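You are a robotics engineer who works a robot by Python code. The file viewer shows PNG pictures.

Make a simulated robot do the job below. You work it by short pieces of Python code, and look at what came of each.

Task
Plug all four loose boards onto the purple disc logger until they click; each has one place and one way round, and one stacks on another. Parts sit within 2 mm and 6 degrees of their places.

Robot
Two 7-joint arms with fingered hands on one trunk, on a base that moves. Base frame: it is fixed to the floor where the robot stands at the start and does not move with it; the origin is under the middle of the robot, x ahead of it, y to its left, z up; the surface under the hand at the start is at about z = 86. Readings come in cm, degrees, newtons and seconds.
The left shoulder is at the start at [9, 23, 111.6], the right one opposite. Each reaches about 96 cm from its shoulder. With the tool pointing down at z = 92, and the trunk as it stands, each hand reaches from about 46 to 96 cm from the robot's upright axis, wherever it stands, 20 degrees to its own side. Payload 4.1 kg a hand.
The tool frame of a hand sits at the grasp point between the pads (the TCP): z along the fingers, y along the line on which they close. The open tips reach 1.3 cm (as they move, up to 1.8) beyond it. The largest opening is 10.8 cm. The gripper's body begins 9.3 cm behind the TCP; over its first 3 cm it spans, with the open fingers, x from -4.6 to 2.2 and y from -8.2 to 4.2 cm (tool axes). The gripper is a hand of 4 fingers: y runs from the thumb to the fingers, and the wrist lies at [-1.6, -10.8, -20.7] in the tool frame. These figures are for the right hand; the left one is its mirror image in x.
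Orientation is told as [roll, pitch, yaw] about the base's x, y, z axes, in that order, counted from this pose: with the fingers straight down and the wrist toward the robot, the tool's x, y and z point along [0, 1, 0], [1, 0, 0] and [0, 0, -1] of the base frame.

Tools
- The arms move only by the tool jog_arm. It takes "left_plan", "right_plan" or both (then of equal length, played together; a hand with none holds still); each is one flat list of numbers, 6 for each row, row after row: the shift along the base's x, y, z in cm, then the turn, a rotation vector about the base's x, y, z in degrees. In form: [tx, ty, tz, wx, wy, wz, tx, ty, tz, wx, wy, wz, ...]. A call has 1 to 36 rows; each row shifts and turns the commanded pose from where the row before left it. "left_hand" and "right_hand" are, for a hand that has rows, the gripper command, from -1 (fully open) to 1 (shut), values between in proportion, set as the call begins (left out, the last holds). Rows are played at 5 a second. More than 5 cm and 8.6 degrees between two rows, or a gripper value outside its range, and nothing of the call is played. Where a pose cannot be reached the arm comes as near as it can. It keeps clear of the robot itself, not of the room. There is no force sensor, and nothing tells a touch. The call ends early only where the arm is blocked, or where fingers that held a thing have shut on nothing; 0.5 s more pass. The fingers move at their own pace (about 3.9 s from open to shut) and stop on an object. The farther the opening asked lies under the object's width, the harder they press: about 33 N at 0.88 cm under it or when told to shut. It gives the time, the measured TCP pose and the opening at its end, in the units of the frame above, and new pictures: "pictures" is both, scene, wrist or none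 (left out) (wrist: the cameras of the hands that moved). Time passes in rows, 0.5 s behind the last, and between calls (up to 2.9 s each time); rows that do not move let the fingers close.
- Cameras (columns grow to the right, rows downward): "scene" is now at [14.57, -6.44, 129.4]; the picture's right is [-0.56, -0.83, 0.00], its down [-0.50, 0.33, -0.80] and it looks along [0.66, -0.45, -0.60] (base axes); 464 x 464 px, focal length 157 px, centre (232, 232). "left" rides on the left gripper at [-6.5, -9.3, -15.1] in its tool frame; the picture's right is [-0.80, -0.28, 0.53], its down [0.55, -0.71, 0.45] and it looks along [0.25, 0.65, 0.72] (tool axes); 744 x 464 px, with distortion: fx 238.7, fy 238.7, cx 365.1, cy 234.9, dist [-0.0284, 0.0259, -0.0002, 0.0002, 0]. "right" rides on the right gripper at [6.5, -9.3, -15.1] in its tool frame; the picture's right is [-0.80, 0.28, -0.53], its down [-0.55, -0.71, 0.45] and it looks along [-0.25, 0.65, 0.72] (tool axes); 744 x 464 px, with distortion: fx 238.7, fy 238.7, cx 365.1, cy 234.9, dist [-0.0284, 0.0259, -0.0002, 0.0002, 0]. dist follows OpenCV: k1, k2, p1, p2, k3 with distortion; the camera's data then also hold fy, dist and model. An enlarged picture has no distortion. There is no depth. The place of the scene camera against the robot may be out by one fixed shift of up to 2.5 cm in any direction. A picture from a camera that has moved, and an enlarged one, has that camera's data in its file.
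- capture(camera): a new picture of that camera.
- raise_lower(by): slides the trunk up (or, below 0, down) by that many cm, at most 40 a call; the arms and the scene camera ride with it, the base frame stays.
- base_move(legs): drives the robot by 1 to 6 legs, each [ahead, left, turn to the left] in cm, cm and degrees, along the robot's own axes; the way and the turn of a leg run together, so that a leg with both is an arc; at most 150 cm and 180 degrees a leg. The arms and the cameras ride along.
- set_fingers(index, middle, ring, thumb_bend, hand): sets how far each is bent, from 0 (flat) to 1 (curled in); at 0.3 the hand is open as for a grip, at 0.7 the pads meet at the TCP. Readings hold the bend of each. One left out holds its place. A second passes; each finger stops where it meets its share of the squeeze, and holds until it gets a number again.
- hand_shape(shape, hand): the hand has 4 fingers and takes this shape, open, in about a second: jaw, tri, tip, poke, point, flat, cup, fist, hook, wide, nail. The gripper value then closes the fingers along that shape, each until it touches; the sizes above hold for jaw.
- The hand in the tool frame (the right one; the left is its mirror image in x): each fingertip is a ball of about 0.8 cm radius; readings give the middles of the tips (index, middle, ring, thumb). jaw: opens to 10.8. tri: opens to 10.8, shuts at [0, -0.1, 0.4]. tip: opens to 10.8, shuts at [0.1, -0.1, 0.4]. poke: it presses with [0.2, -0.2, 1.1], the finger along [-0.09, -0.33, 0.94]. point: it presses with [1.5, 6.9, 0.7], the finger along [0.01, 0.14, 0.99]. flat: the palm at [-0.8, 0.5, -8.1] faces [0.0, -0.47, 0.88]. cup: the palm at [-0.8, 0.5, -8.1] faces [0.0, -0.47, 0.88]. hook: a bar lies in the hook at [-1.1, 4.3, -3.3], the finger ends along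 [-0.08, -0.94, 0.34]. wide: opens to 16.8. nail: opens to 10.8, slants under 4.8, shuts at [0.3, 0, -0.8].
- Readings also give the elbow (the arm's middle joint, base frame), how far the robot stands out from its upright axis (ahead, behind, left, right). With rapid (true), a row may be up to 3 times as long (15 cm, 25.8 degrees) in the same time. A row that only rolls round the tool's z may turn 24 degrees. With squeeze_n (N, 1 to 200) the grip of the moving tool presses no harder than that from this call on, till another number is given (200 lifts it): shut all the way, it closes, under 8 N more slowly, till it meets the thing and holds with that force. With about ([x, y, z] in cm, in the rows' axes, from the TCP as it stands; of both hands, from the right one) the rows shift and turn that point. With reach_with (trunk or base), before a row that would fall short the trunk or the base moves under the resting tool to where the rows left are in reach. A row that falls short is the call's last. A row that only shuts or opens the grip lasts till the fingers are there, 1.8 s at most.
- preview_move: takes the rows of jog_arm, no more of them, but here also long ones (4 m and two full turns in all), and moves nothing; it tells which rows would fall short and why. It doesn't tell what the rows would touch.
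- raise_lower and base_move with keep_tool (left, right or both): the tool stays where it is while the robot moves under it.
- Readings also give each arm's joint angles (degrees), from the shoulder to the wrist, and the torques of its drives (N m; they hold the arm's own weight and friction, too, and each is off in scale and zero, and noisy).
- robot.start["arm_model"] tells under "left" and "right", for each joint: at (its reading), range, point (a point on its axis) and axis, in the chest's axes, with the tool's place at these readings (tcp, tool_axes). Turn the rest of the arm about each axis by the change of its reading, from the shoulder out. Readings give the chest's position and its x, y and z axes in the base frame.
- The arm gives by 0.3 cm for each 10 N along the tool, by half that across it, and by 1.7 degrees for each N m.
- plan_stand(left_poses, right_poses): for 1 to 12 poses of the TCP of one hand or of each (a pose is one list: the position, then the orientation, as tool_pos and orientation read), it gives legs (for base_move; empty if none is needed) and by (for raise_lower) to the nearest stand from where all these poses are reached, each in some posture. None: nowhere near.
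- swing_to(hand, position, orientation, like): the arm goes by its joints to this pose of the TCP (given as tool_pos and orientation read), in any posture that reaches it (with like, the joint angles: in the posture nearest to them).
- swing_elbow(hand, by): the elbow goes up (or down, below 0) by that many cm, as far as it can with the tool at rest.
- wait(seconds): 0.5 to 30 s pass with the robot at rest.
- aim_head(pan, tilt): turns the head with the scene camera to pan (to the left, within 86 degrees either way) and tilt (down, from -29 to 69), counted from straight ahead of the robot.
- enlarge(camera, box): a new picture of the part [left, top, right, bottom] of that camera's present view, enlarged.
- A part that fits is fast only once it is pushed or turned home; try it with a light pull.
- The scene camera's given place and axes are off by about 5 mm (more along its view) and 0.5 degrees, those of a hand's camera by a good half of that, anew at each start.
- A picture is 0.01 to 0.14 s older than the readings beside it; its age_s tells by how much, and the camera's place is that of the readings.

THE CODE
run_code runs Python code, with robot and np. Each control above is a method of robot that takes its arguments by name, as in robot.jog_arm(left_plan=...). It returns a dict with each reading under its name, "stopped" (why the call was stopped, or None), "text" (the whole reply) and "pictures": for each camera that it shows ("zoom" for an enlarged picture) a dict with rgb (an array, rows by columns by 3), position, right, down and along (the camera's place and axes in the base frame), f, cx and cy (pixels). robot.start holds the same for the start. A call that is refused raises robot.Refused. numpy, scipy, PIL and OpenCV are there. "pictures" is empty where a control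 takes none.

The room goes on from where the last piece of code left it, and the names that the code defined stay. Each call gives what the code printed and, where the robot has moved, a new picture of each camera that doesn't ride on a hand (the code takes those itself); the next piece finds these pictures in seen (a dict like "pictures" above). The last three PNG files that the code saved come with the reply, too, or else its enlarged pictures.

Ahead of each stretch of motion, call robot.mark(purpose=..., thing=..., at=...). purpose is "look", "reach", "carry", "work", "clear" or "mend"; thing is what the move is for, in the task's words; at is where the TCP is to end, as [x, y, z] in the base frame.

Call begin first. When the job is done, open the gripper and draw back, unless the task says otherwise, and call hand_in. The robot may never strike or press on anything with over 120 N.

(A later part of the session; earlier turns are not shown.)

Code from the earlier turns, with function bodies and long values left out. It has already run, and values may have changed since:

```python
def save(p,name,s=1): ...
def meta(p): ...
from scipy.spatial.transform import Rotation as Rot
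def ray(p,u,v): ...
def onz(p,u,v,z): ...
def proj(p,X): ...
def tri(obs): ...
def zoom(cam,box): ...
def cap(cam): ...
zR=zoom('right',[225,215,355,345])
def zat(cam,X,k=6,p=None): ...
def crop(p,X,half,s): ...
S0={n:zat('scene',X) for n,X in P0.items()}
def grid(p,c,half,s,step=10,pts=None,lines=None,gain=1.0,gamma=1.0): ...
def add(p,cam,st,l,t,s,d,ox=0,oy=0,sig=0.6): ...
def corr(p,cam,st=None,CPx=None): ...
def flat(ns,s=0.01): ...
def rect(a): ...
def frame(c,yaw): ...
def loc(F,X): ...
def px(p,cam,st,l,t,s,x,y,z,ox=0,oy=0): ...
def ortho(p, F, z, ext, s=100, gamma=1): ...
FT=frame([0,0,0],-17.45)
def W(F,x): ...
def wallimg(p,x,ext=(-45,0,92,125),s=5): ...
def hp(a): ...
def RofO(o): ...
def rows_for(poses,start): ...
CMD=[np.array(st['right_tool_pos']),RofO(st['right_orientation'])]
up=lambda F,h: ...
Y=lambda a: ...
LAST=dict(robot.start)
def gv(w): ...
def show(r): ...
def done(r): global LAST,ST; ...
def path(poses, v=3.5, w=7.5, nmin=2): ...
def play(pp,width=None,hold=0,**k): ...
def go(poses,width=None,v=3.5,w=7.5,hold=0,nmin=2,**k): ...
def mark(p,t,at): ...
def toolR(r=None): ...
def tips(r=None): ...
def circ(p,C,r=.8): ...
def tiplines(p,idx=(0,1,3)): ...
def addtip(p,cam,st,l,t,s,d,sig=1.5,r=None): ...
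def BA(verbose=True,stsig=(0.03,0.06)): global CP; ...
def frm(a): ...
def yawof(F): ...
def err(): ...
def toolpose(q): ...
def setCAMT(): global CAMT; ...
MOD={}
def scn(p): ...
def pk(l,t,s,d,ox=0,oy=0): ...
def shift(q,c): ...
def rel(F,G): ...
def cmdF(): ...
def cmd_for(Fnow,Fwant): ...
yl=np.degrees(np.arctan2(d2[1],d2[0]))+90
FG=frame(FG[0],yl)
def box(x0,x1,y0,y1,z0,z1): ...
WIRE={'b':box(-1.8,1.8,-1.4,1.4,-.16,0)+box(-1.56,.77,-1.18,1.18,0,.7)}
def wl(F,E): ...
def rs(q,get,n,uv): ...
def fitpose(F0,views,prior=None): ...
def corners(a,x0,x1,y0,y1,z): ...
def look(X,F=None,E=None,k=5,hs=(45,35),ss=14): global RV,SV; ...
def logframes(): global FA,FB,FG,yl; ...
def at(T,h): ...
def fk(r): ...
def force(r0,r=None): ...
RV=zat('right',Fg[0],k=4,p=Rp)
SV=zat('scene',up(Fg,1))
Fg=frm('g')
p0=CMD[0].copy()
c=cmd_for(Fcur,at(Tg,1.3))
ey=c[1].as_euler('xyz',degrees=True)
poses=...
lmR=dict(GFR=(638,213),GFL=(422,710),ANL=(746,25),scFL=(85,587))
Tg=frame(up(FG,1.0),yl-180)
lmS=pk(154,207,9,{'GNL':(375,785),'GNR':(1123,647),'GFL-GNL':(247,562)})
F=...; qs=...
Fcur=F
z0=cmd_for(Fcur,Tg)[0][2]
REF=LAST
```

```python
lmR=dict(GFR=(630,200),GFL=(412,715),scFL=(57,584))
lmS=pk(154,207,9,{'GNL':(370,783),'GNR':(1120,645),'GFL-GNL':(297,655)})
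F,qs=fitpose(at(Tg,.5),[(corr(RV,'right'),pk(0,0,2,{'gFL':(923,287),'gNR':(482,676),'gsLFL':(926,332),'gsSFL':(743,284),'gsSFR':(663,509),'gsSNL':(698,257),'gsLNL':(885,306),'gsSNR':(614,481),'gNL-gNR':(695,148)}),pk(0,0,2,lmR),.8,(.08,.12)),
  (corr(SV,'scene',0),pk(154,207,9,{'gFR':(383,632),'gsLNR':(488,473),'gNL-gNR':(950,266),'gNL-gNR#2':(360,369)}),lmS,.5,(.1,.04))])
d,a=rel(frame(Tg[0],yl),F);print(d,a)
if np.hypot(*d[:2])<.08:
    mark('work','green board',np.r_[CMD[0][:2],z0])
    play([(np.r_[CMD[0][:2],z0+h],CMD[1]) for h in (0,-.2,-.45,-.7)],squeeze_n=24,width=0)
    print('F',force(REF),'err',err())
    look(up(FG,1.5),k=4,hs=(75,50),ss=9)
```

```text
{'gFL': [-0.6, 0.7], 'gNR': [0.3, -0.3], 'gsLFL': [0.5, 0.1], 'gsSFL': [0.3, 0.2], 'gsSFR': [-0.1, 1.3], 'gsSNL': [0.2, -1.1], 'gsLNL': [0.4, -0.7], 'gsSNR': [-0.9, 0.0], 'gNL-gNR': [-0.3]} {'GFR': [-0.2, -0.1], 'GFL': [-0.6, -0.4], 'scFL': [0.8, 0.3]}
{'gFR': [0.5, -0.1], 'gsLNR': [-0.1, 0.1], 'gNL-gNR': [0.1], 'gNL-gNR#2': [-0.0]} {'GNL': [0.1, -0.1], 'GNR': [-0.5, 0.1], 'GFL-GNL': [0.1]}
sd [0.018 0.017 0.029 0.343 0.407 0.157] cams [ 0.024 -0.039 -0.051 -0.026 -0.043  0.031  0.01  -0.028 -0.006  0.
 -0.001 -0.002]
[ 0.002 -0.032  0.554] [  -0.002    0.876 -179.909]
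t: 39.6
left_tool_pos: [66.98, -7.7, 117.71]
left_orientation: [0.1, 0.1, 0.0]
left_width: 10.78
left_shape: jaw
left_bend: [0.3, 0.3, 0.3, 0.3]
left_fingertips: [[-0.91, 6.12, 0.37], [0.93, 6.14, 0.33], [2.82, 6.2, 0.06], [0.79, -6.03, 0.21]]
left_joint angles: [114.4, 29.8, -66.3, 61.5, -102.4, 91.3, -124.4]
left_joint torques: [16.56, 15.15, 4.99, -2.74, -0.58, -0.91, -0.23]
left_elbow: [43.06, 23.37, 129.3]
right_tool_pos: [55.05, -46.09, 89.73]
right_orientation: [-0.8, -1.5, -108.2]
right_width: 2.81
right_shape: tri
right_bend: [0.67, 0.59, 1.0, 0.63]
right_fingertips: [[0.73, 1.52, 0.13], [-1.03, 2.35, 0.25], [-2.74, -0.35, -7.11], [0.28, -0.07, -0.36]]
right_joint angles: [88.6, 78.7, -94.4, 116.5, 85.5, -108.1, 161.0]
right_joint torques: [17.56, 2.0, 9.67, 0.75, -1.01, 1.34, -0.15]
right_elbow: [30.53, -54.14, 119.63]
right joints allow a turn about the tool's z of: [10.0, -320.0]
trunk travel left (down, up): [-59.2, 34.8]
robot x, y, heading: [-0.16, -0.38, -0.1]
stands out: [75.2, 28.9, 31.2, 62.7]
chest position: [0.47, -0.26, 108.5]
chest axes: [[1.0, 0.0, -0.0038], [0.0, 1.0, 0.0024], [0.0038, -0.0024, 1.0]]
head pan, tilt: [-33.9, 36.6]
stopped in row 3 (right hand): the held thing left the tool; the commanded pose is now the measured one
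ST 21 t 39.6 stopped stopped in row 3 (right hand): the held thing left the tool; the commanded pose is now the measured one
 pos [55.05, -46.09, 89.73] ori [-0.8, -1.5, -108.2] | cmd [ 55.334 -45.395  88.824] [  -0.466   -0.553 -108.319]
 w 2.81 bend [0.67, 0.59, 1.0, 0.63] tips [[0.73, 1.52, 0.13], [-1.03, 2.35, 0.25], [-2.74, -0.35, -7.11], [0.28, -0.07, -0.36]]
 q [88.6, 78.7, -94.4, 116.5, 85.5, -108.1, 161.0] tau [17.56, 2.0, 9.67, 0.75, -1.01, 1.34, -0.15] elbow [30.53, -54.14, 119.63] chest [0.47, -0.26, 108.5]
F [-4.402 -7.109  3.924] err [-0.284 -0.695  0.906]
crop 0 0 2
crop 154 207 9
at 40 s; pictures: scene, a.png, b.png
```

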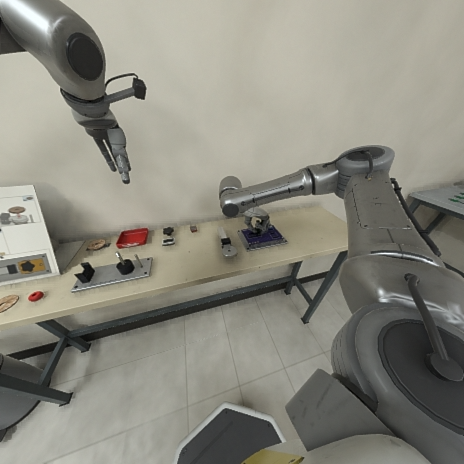

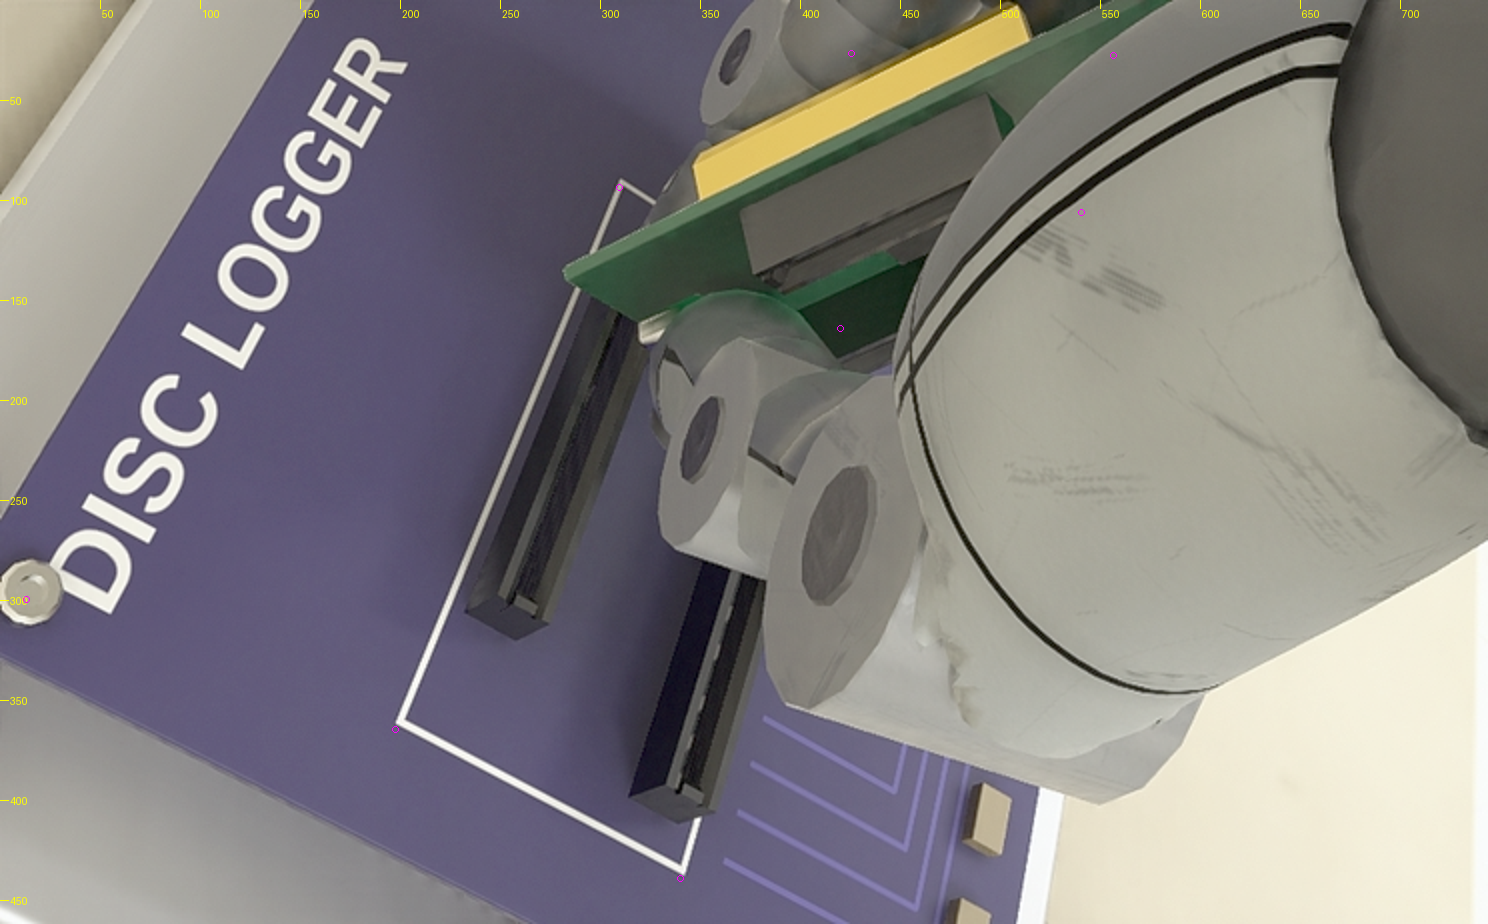

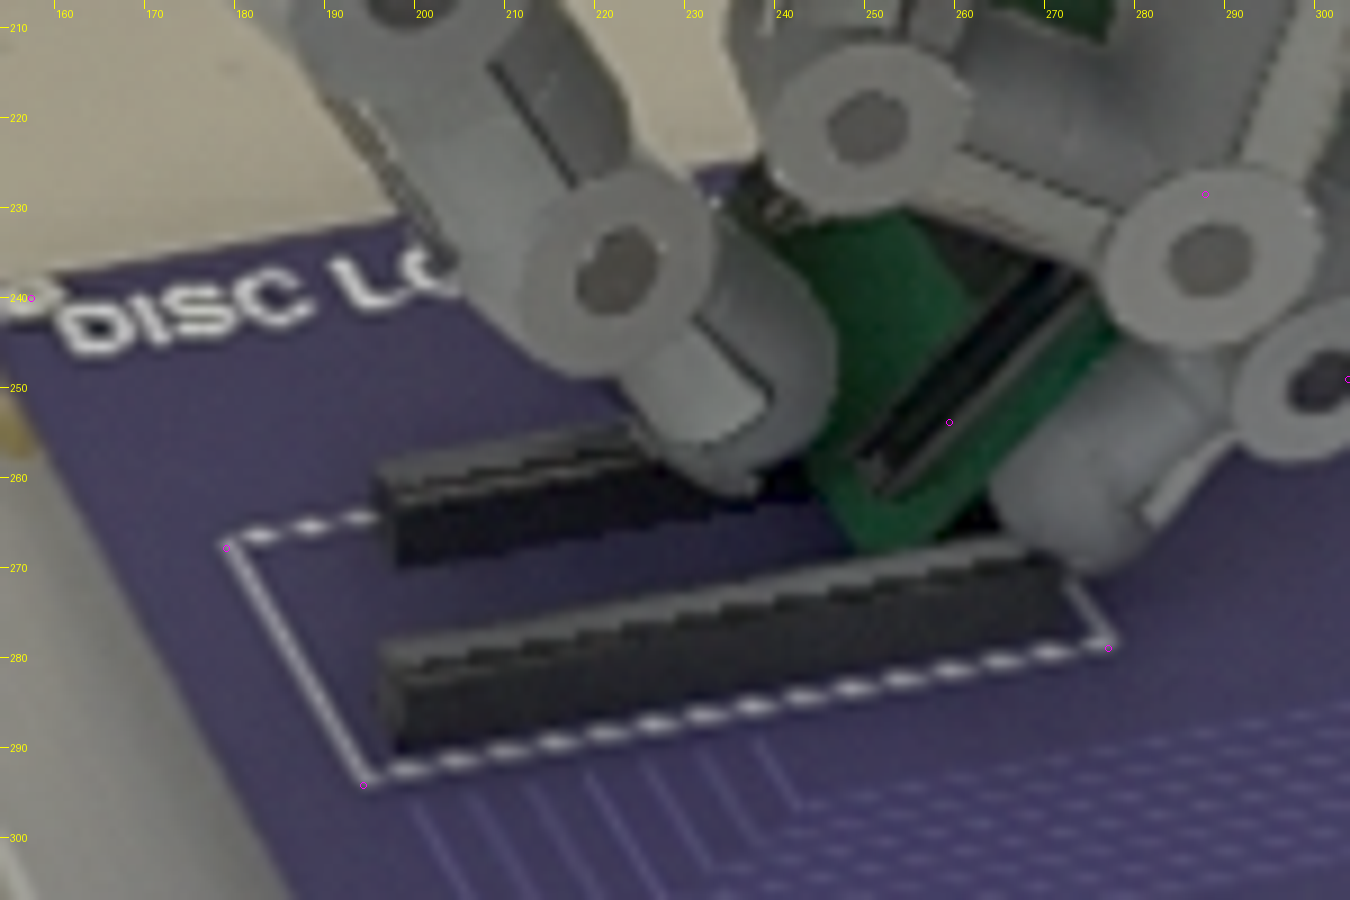

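```python
CMD[0]=np.array(LAST['right_tool_pos']);CMD[1]=RofO(LAST['right_orientation'])
Rp=cap('right');RV=zat('right',W(FG,[0,-2.5,3.5]),k=4,p=Rp);SV=zat('scene',W(FG,[0,-2.5,3.5]))
save(grid(corr(RV,'right'),(372,231),(372,231),2,50,gamma=.65),'a.png')
save(grid(corr(SV,'scene',0),W(FG,[0,-2.5,3.5]),(100,80),7,10,gamma=.65),'b.png')
print(loc(FG,tips()),loc(FG,CMD[0]))
r=robot.capture(camera='left');print(r['text']);save(r['pictures']['left'],'c.png',1.5)
```

```text
crop 0 0 2
crop 132 177 7
[[ 0.826 -2.292  1.375]
 [-0.945 -3.104  1.301]
 [-2.518 -0.193  8.611]
 [ 0.402 -0.685  1.829]] [ 0.116 -0.761  1.475]
taken
at 40 s; pictures: a.png, b.png, c.png
```

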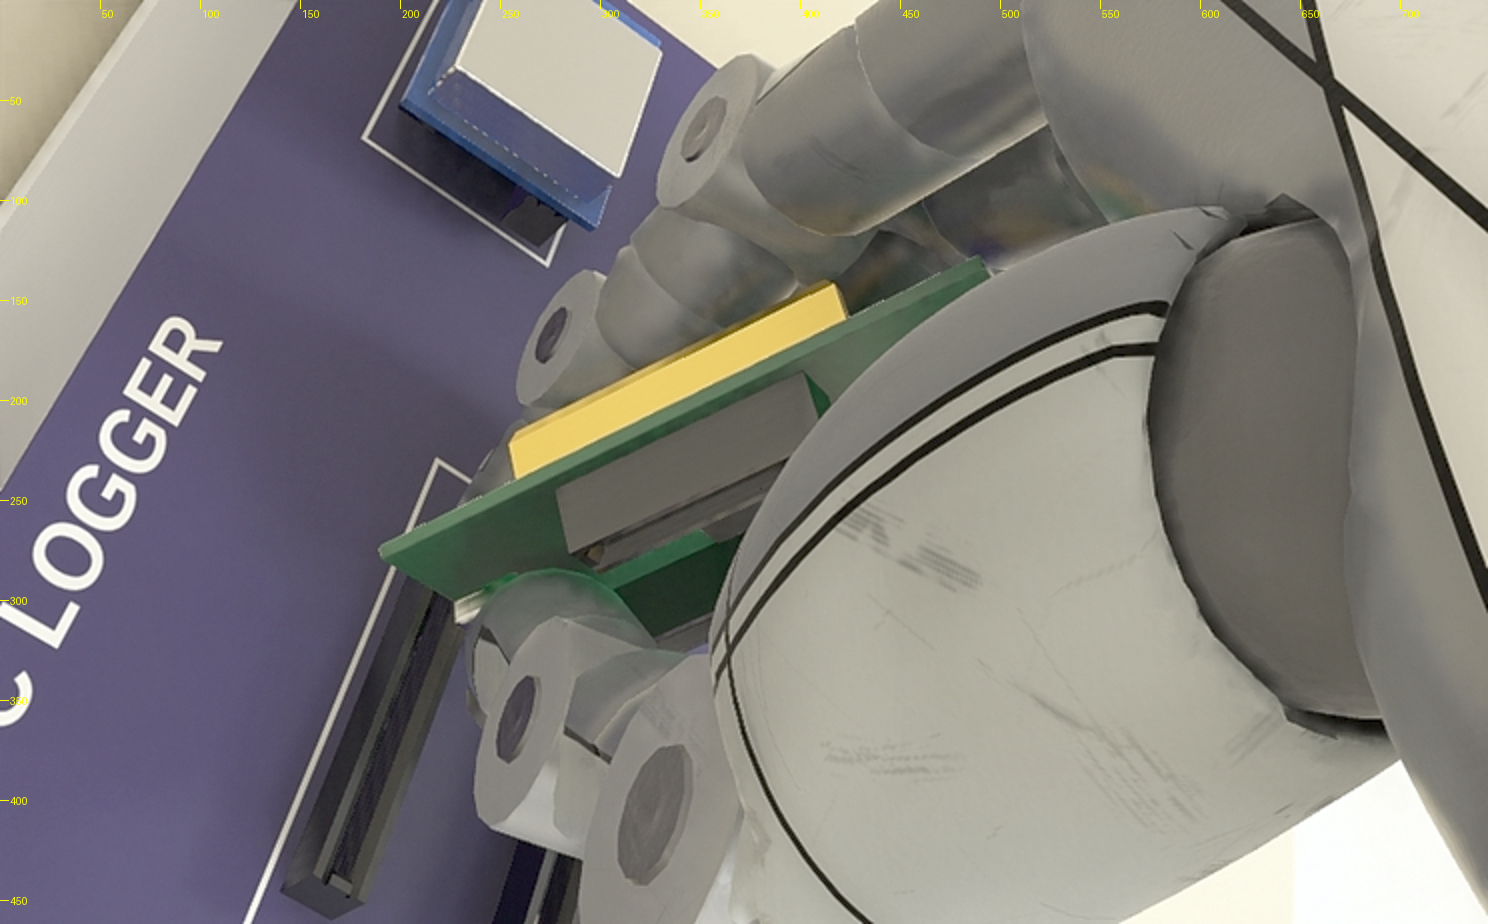

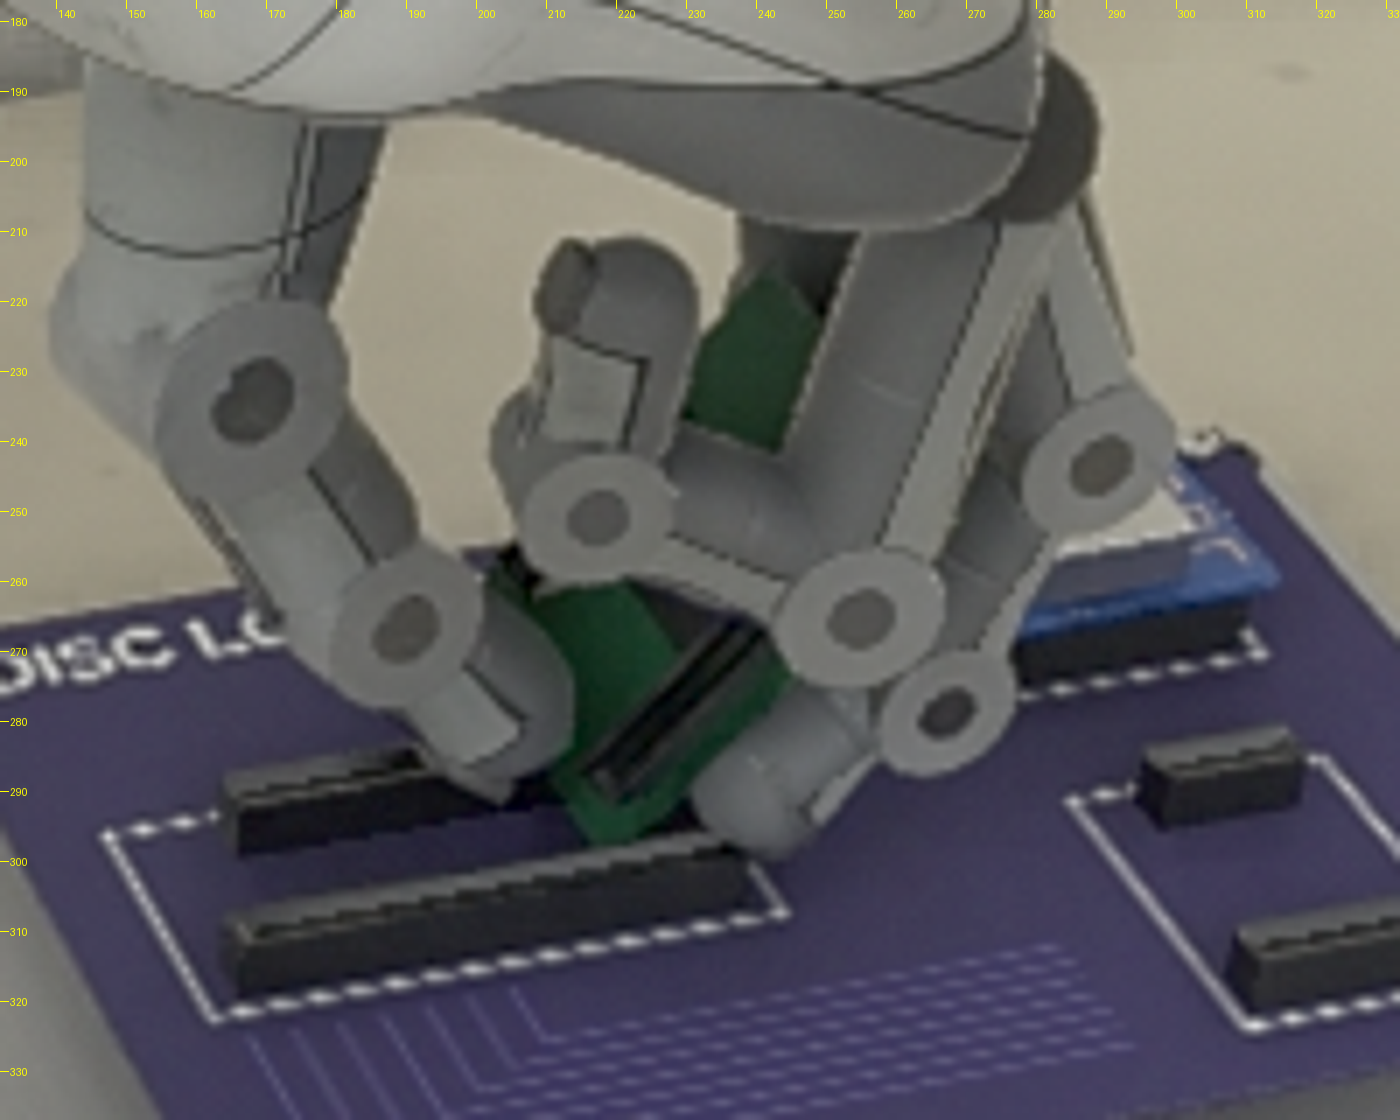

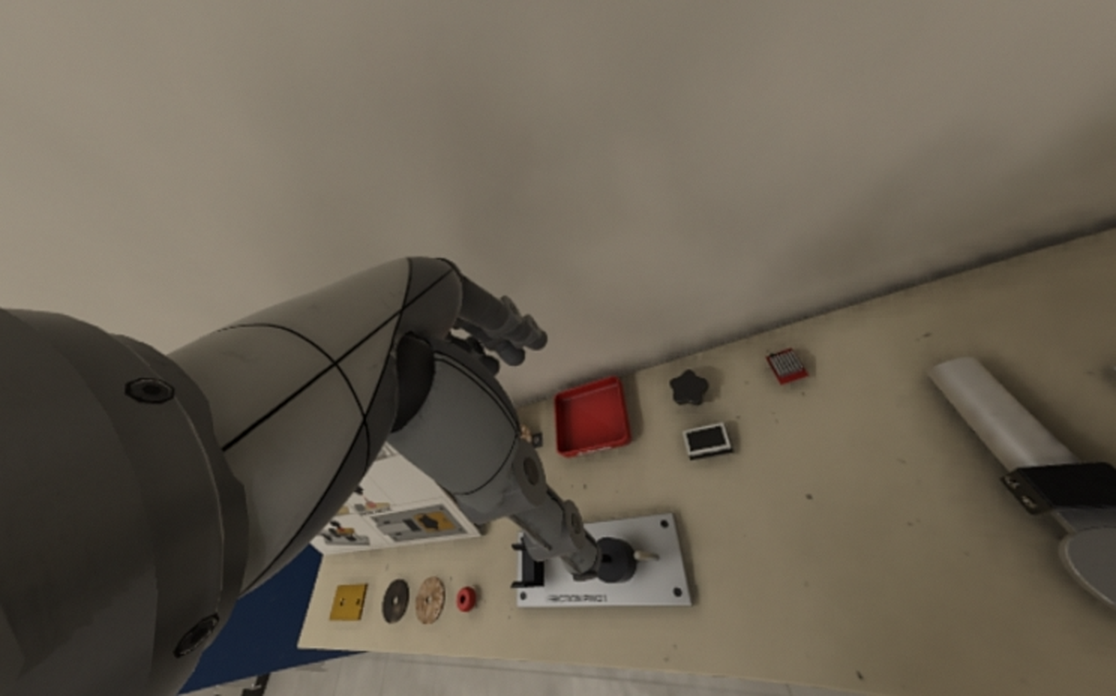

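```python
corners('gu',-1.595,1.595,-3.2,3.2,-.16);corners('gsS0',-1.39,-.815,-1.335,1.335,0);corners('gbS',-1.19,-1.02,-1.83,1.83,-.92)
corners('gsL0',.815,1.39,-2.135,2.135,0)
WIRE['g']+=box(-1.19,-1.02,-1.83,1.83,-.92,-.16)
F0=(W(FG,[0,-2.5,3.5]),FG[1]@Rot.from_euler('x',-60,degrees=True).as_matrix()@Rot.from_euler('z',180,degrees=True).as_matrix())
lmR=pk(0,0,2,dict(GFR=(438,461),AFL=(364,138),ANL=(548,264)))
lmS=pk(132,177,7,dict(GFL=(107,836),GNL=(214,1018),GNR=(787,912),BFL=(1070,800),BNL=(1250,1026),ANR=(1266,655)))
F,qs=fitpose(F0,[(corr(RV,'right'),pk(0,0,2,dict(gNR=(384,558),guNL=(981,256),gsS0NR=(557,490),gsS0NL=(806,372),gsSNR=(570,552),gbSNR=(510,443),gbSNL=(836,287))),lmR,1.2,(.08,.12)),
 (corr(SV,'scene',0),pk(132,177,7,{'gNL':(772,265),'gsLFR':(612,802),'gsLNR':(583,768),'gNR-gFR':(556,785),'gNR-gFR#2':(585,835)}),lmS,.7,(.1,.04))])
Fcur=F;print(rel(FG,F));print(FG[1].T@F[1])
for n in ['gNR','gFR','gNL','gFL']: print(n,loc(FG,W(F,MOD[n])))
print('tips in board',loc(F,tips()))
save(grid(qs[0],(372,231),(372,231),2,50,gamma=.65,lines=wl(F,WIRE['g'])),'a.png')
save(grid(qs[1],W(FG,[0,-2.5,3.5]),(70,60),9,10,gamma=.65,lines=wl(F,WIRE['g'])),'b.png')
```

```text
{'gNR': [0.0, 0.1], 'guNL': [-0.3, 0.4], 'gsS0NR': [-0.1, -0.1], 'gsS0NL': [-0.2, -0.2], 'gsSNR': [-0.4, 2.1], 'gbSNR': [0.4, -1.3], 'gbSNL': [1.1, -3.3]} {'GFR': [-0.2, 0.4], 'AFL': [-0.1, 0.7], 'ANL': [-0.3, 0.5]}
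{'gNL': [0.1, -0.0], 'gsLFR': [-0.5, 1.9], 'gsLNR': [-0.8, 0.3], 'gNR-gFR': [-0.1], 'gNR-gFR#2': [0.5]} {'GFL': [0.4, -0.3], 'GNL': [0.1, -0.3], 'GNR': [0.0, -0.1], 'BFL': [0.5, -0.1], 'BNL': [-0.2, -0.1], 'ANR': [0.0, -0.3]}
sd [0.025 0.031 0.035 0.378 0.699 0.904] cams [ 0.023  0.042  0.013  0.075  0.007  0.007  0.007  0.015 -0.021  0.001
  0.001  0.002]
(array([-0.304, -2.218,  3.622]), array([  78.926,   26.315, -161.775]))
[[-0.851 -0.353 -0.388]
 [-0.28  -0.319  0.906]
 [-0.443  0.88   0.172]]
gNR [ 2.184 -0.752  1.514]
gFR [-0.532 -1.646  0.1  ]
gNL [-0.076 -2.791  7.144]
gFL [-2.792 -3.685  5.73 ]
tips in board [[ 0.055 -2.353 -0.892]
 [ 1.823 -1.533 -0.953]
 [-0.894  4.526  3.552]
 [-0.236 -2.315  0.806]]
crop 0 0 2
crop 162 197 9
at 40 s; pictures: a.png, b.png
```

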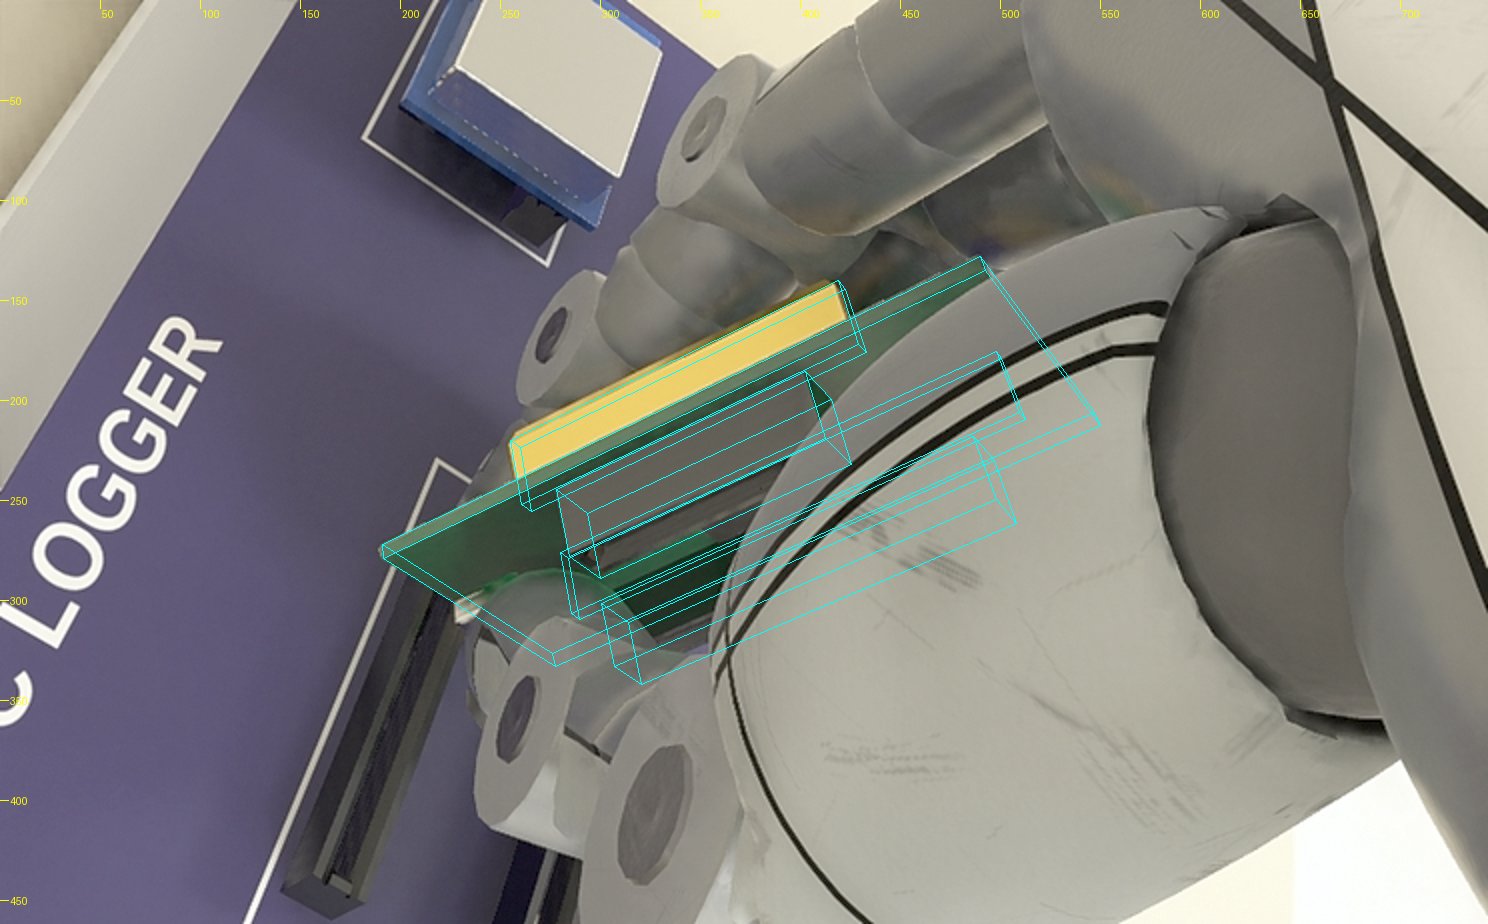

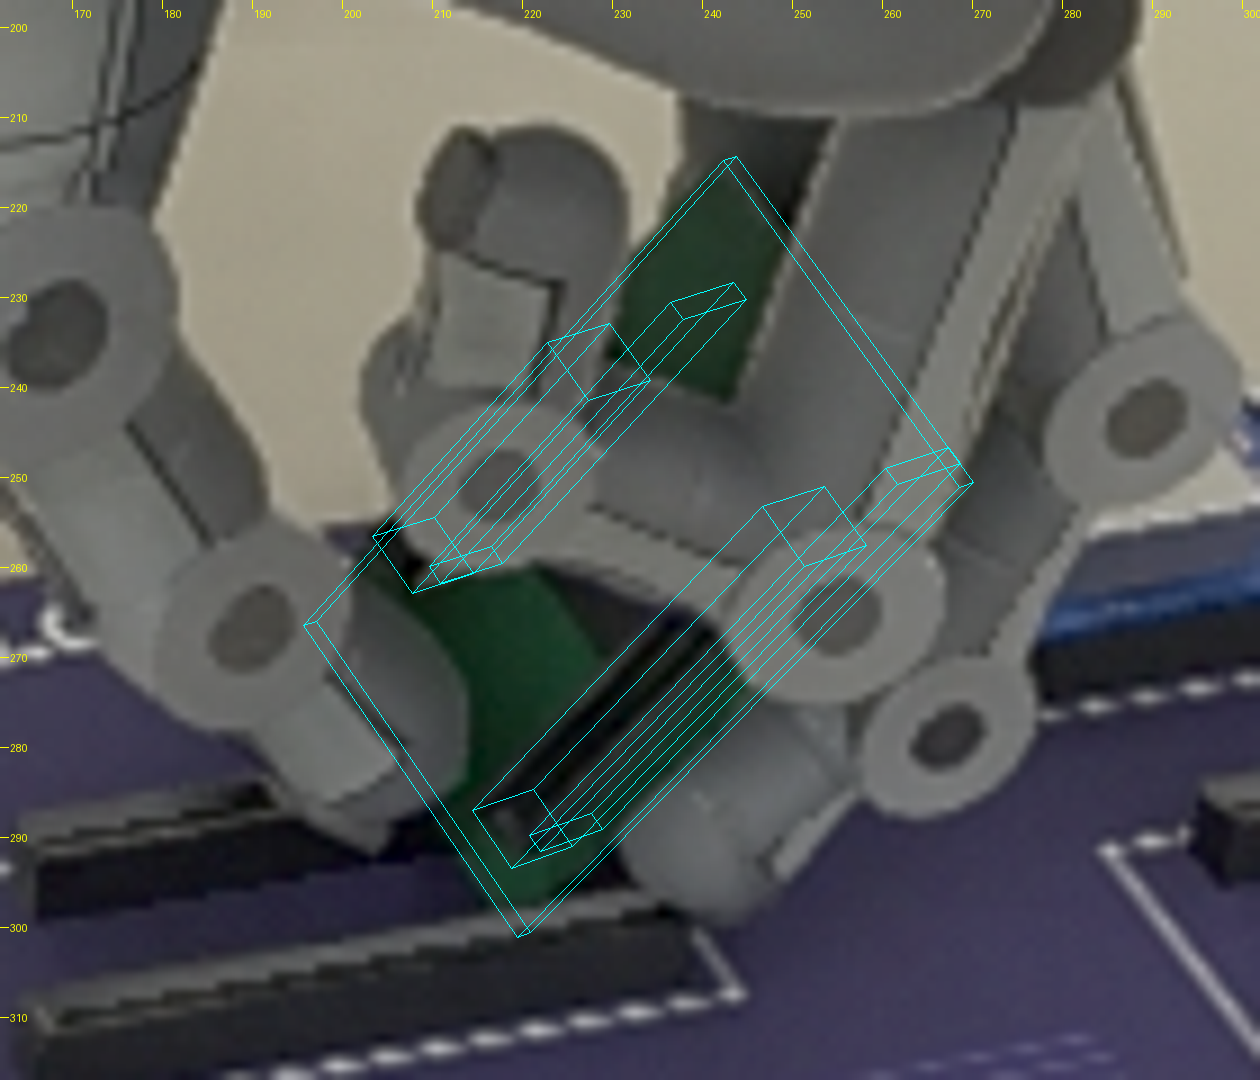

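```python
done(robot.wait(seconds=0.5));print(force(REF));print('tips in board',loc(Fcur,tips()))
Rp=cap('right');RV2=zat('right',W(FG,[0,-2.5,3.5]),k=4,p=Rp)
save(grid(corr(RV2,'right'),(372,231),(372,231),2,50,gamma=.65),'a.png')
for yw in (-90,-60,-30,0):
  for inc in (80,65):
    Rw=FT[1]@Rot.from_euler('z',yw-90,degrees=True).as_matrix()@Rot.from_euler('x',inc,degrees=True).as_matrix()
    for Tp in ([62,-49],[62,-3]):
        piv=W(FT,Tp+[86.1]); Fw=(piv-Rw@np.array([0,-3.2,-.16]),Rw)
        c=cmd_for(Fcur,Fw); D=Fw[1]@Fcur[1].T
        tp=(tips()-Fcur[0])@D.T+Fw[0]
        pp=[(CMD[0]+[0,0,4],CMD[1]),(c[0]+[0,0,6.5],c[1]),c]
        print(yw,inc,Tp,c[0],c[1].as_euler('xyz',degrees=True),'tip z',tp[:,2]-86.06,robot.preview_move(right_plan=rows_for(pp,CMD))['text'].split('\n')[0][:150])
```

```text
ST 22 t 40.1 stopped None
 pos [55.05, -46.09, 89.73] ori [-0.8, -1.4, -108.2] | cmd [ 55.05 -46.09  89.73] [  -0.8   -1.5 -108.2]
 w 2.76 bend [0.67, 0.59, 1.0, 0.63] tips [[0.73, 1.52, 0.13], [-1.03, 2.35, 0.25], [-2.74, -0.35, -7.11], [0.28, -0.07, -0.36]]
 q [88.6, 78.8, -94.3, 116.5, 85.4, -108.1, 161.0] tau [17.94, 2.32, 9.39, 0.71, -0.89, 1.31, -0.08] elbow [30.3, -54.71, 119.36] chest [0.47, -0.26, 108.51]
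[-4.045 -7.032  3.819]
tips in board [[ 0.056 -2.355 -0.892]
 [ 1.825 -1.537 -0.953]
 [-0.891  4.53   3.541]
 [-0.236 -2.315  0.806]]
crop 0 0 2
-90 80 [62, -49] [ 44.539 -64.47   87.01 ] [ -25.667  -10.641 -123.913] tip z [0.745 1.54  8.296 1.08 ] every row is in reach
-90 80 [62, -3] [ 58.333 -20.587  87.01 ] [ -25.667  -10.641 -123.913] tip z [0.745 1.54  8.296 1.08 ] every row is in reach
-90 65 [62, -49] [ 44.456 -64.735  87.162] [ -29.882    3.76  -123.658] tip z [0.496 1.212 8.61  1.251] every row is in reach
-90 65 [62, -3] [ 58.25  -20.852  87.162] [ -29.882    3.76  -123.658] tip z [0.496 1.212 8.61  1.251] every row is in reach
-60 80 [62, -49] [ 44.163 -64.599  87.01 ] [-25.667 -10.641 -93.913] tip z [0.745 1.54  8.296 1.08 ] every row is in reach
-60 80 [62, -3] [ 57.957 -20.716  87.01 ] [-25.667 -10.641 -93.913] tip z [0.745 1.54  8.296 1.08 ] right hand would fall short: row 2 (row 2: the arm would meet the other arm; short by 0.9 cm and 1.0 degrees; another posture of the arm reaches the l
-60 65 [62, -49] [ 44.223 -64.871  87.162] [-29.882   3.76  -93.658] tip z [0.496 1.212 8.61  1.251] every row is in reach
-60 65 [62, -3] [ 58.017 -20.988  87.162] [-29.882   3.76  -93.658] tip z [0.496 1.212 8.61  1.251] right hand would fall short: row 2 (row 2: the arm would meet the other arm; short by 1.8 cm and 2.0 degrees; another posture of the arm reaches the l
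-30 80 [62, -49] [ 43.901 -64.9    87.01 ] [-25.667 -10.641 -63.913] tip z [0.745 1.54  8.296 1.08 ] every row is in reach
-30 80 [62, -3] [ 57.696 -21.017  87.01 ] [-25.667 -10.641 -63.913] tip z [0.745 1.54  8.296 1.08 ] every row is in reach
-30 65 [62, -49] [ 44.089 -65.105  87.162] [-29.882   3.76  -63.658] tip z [0.496 1.212 8.61  1.251] every row is in reach
-30 65 [62, -3] [ 57.884 -21.222  87.162] [-29.882   3.76  -63.658] tip z [0.496 1.212 8.61  1.251] right hand would fall short: row 2 (row 2: the arm would meet the other arm; short by 0.8 cm and 2.0 degrees; another posture of the arm reaches the l
0 80 [62, -49] [ 43.826 -65.291  87.01 ] [-25.667 -10.641 -33.913] tip z [0.745 1.54  8.296 1.08 ] every row is in reach
0 80 [62, -3] [ 57.62  -21.408  87.01 ] [-25.667 -10.641 -33.913] tip z [0.745 1.54  8.296 1.08 ] every row is in reach
0 65 [62, -49] [ 44.091 -65.374  87.162] [-29.882   3.76  -33.658] tip z [0.496 1.212 8.61  1.251] every row is in reach
0 65 [62, -3] [ 57.885 -21.491  87.162] [-29.882   3.76  -33.658] tip z [0.496 1.212 8.61  1.251] every row is in reach
at 40 s; pictures: scene, a.png
```

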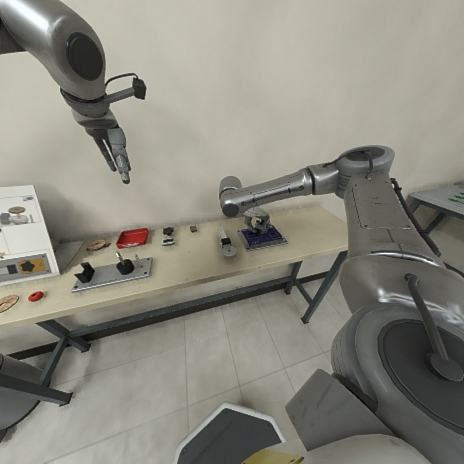

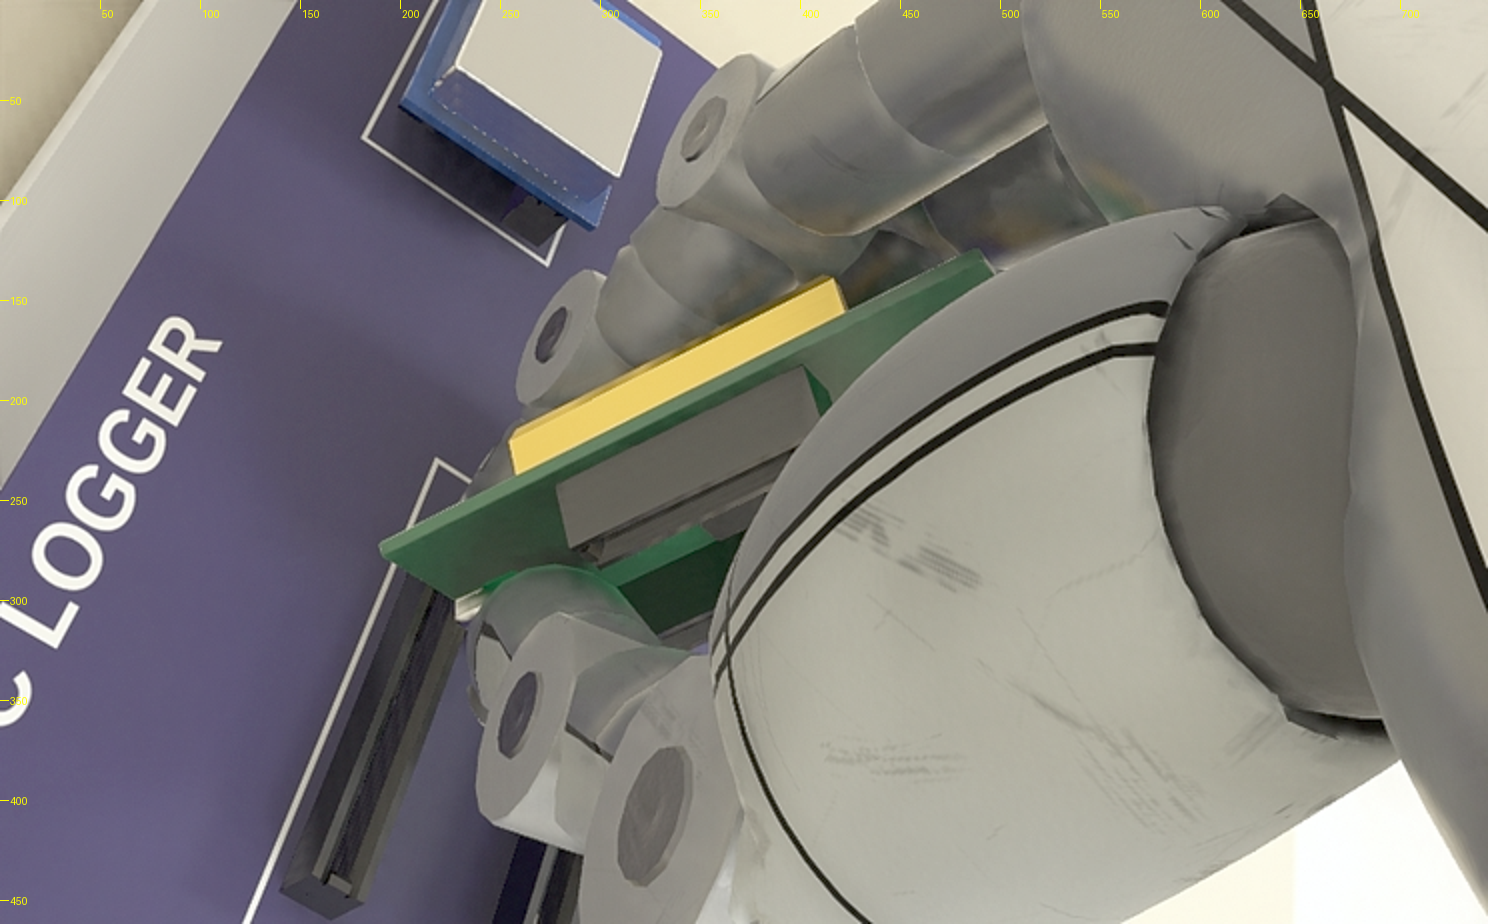

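```python
mark('mend','green board',W(FT,[62,-49,87.2]))
play([(CMD[0]+[0,0,d],CMD[1]) for d in (.1,.25,.45,.7,1.1,1.6,2.2,2.6)],squeeze_n=12,width=0,hold=1)
print(force(REF))
X=CMD[0]+FG[1]@[0,-1.7,2]
Rp=cap('right');RV=zat('right',X,k=4,p=Rp);SV=zat('scene',X)
save(grid(corr(RV,'right'),(372,231),(372,231),2,50,gamma=.65),'a.png')
save(grid(corr(SV,'scene',0),X-[0,0,1.5],(100,80),7,10,gamma=.65),'b.png')
```

```text
t: 42.0
left_tool_pos: [66.98, -7.66, 117.77]
left_orientation: [0.1, 0.1, 0.0]
left_width: 10.78
left_shape: jaw
left_bend: [0.3, 0.3, 0.3, 0.3]
left_fingertips: [[-0.91, 6.12, 0.37], [0.93, 6.14, 0.33], [2.82, 6.2, 0.06], [0.79, -6.03, 0.21]]
left_joint angles: [114.3, 29.8, -66.3, 61.7, -102.5, 91.3, -124.2]
left_joint torques: [15.52, 14.81, 4.25, -2.73, -0.72, -1.08, -0.23]
left_elbow: [43.14, 23.24, 129.32]
right_tool_pos: [55.13, -45.87, 92.05]
right_orientation: [-0.7, -1.0, -108.1]
right_width: 0.84
right_shape: tri
right_bend: [0.65, 0.66, 0.95, 0.67]
right_fingertips: [[0.98, 1.36, 0.47], [-0.95, 1.34, 0.53], [-2.76, -0.68, -6.03], [0.0, -1.14, 0.28]]
right_joint angles: [96.6, 79.2, -101.1, 116.4, 88.6, -106.2, 160.1]
right_joint torques: [16.67, 3.28, 7.78, -2.01, -1.4, -0.65, -0.17]
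right_elbow: [29.89, -53.65, 122.03]
right joints allow a turn about the tool's z of: [20.0, -320.0]
trunk travel left (down, up): [-59.4, 34.6]
robot x, y, heading: [-0.16, -0.38, -0.1]
stands out: [75.2, 28.9, 31.3, 62.1]
chest position: [0.44, -0.32, 108.6]
chest axes: [[1.0, 0.0, -0.0043], [0.0, 1.0, 0.0015], [0.0043, -0.0015, 1.0]]
head pan, tilt: [-33.9, 36.6]
stopped in row 8 (right hand): the held thing left the tool; the commanded pose is now the measured one
ST 23 t 42.0 stopped stopped in row 8 (right hand): the held thing left the tool; the commanded pose is now the measured one
 pos [55.13, -45.87, 92.05] ori [-0.7, -1.0, -108.1] | cmd [ 55.05 -46.09  92.33] [  -0.8   -1.5 -108.2]
 w 0.84 bend [0.65, 0.66, 0.95, 0.67] tips [[0.98, 1.36, 0.47], [-0.95, 1.34, 0.53], [-2.76, -0.68, -6.03], [0.0, -1.14, 0.28]]
 q [96.6, 79.2, -101.1, 116.4, 88.6, -106.2, 160.1] tau [16.67, 3.28, 7.78, -2.01, -1.4, -0.65, -0.17] elbow [29.89, -53.65, 122.03] chest [0.44, -0.32, 108.6]
[-1.959  0.56   1.905]
crop 0 0 2
crop 130 196 7
at 42 s; pictures: scene, a.png, b.png
```

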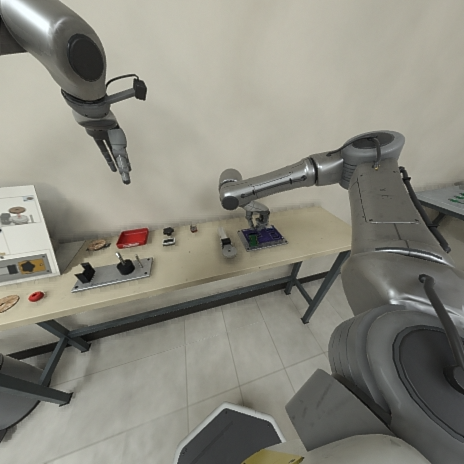

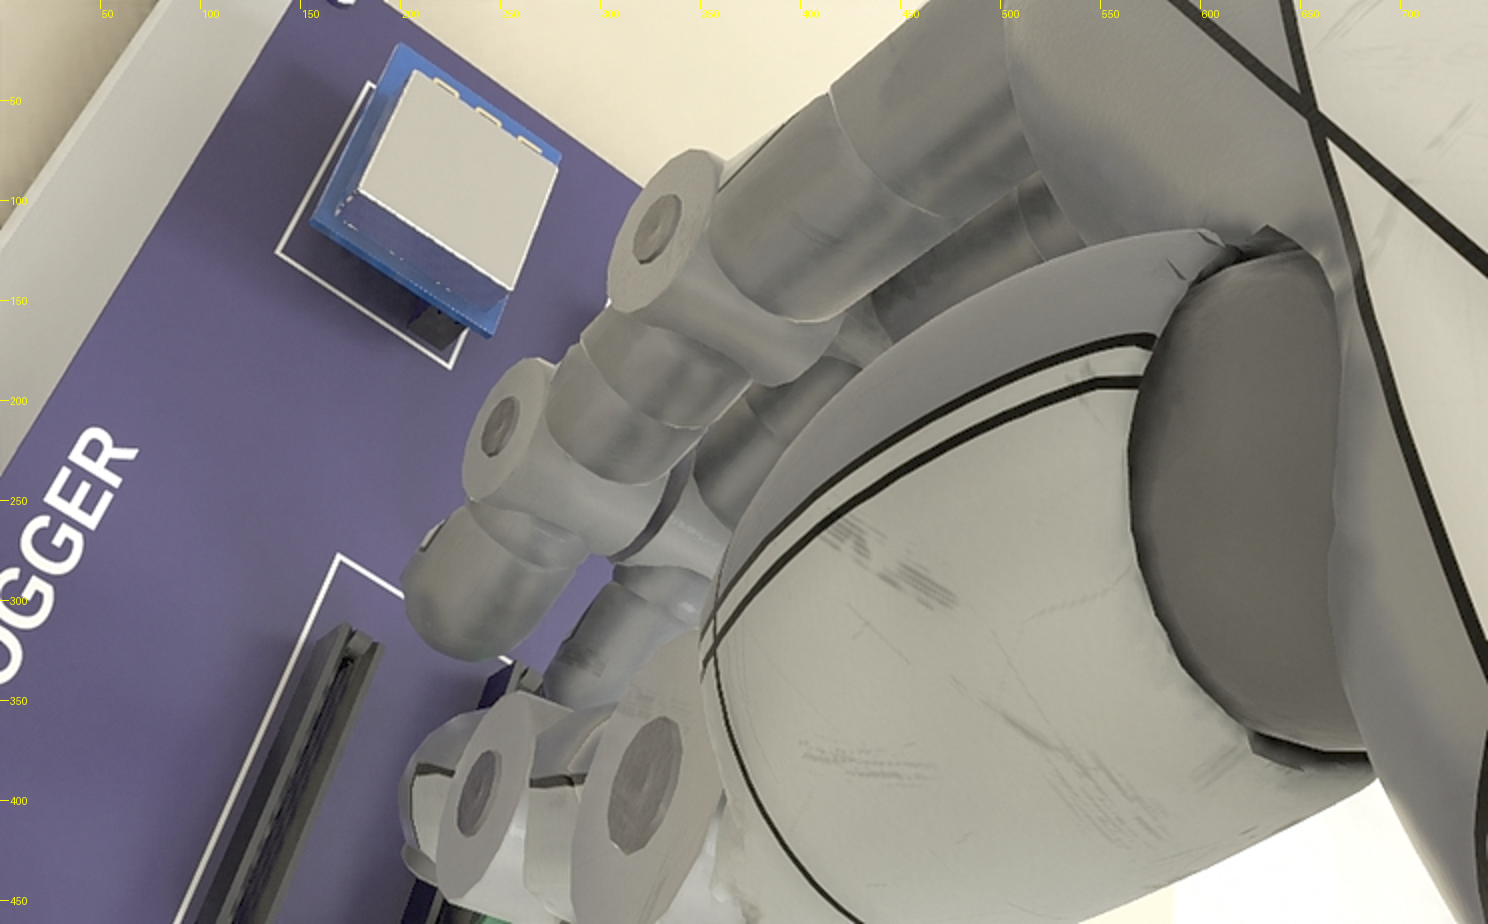

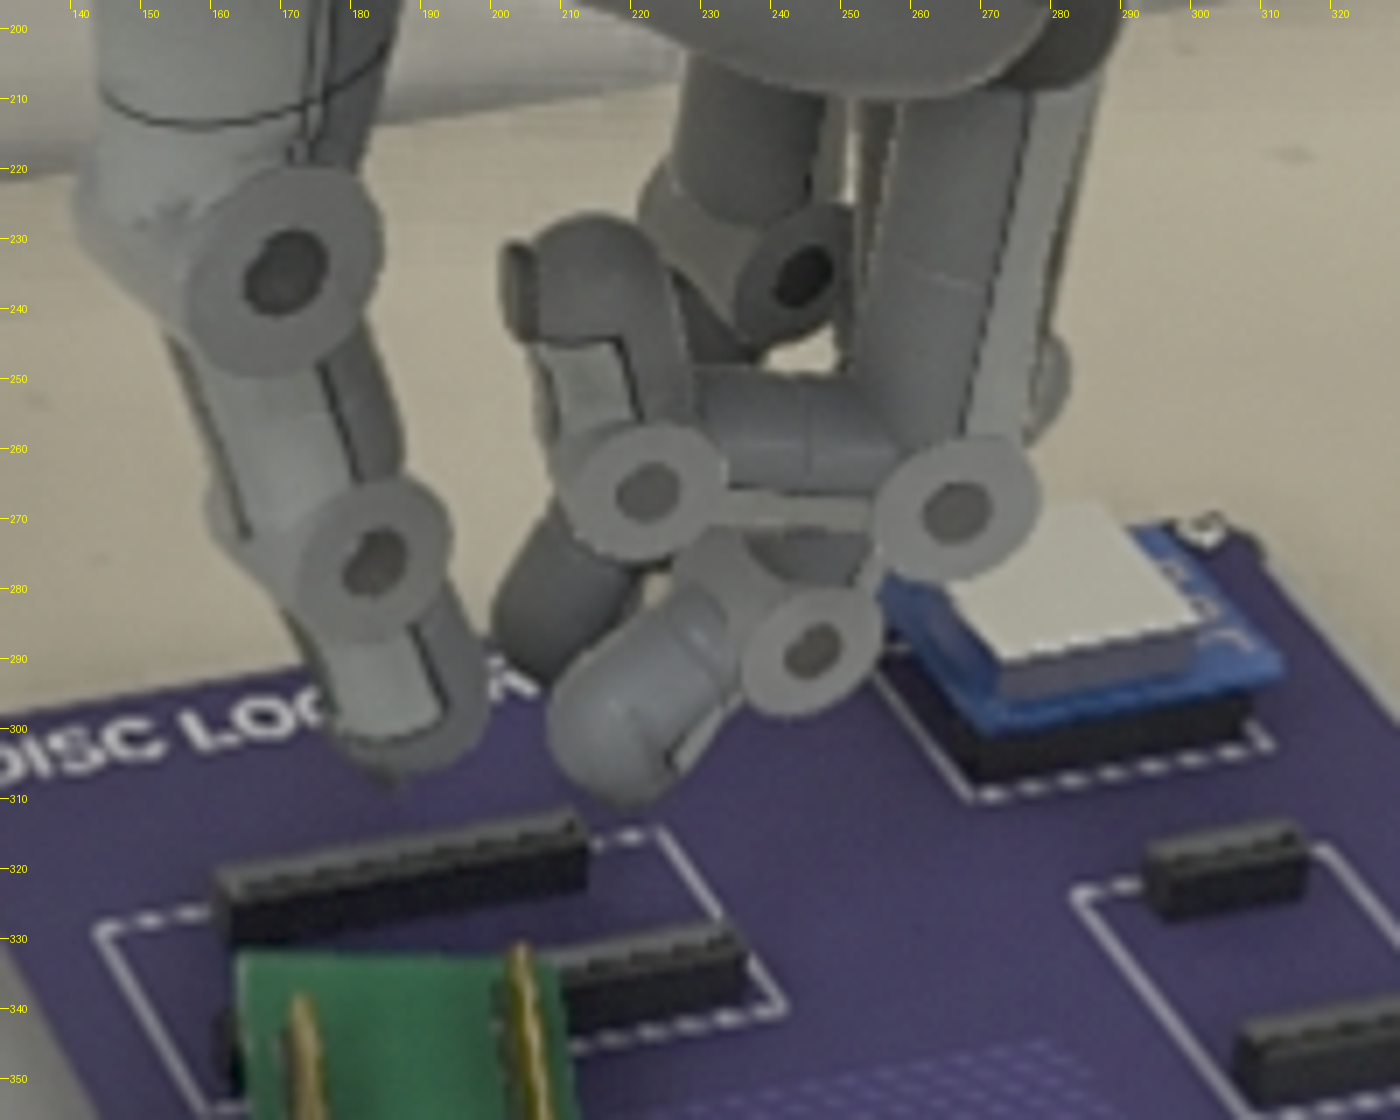

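```python
CMD[0]=np.array(LAST['right_tool_pos']);CMD[1]=RofO(LAST['right_orientation'])
X=W(FG,[-3.5,1.5,1])
Rp=cap('right');RV=zat('right',X,k=4,p=Rp);SV=zat('scene',X)
save(grid(corr(RV,'right'),(372,231),(372,231),2,50,gamma=.65),'a.png')
save(grid(corr(SV,'scene',0),X,(100,70),7,10,gamma=.65),'b.png')
```

```text
crop 0 0 2
crop 129 187 7
at 42 s; pictures: a.png, b.png
```

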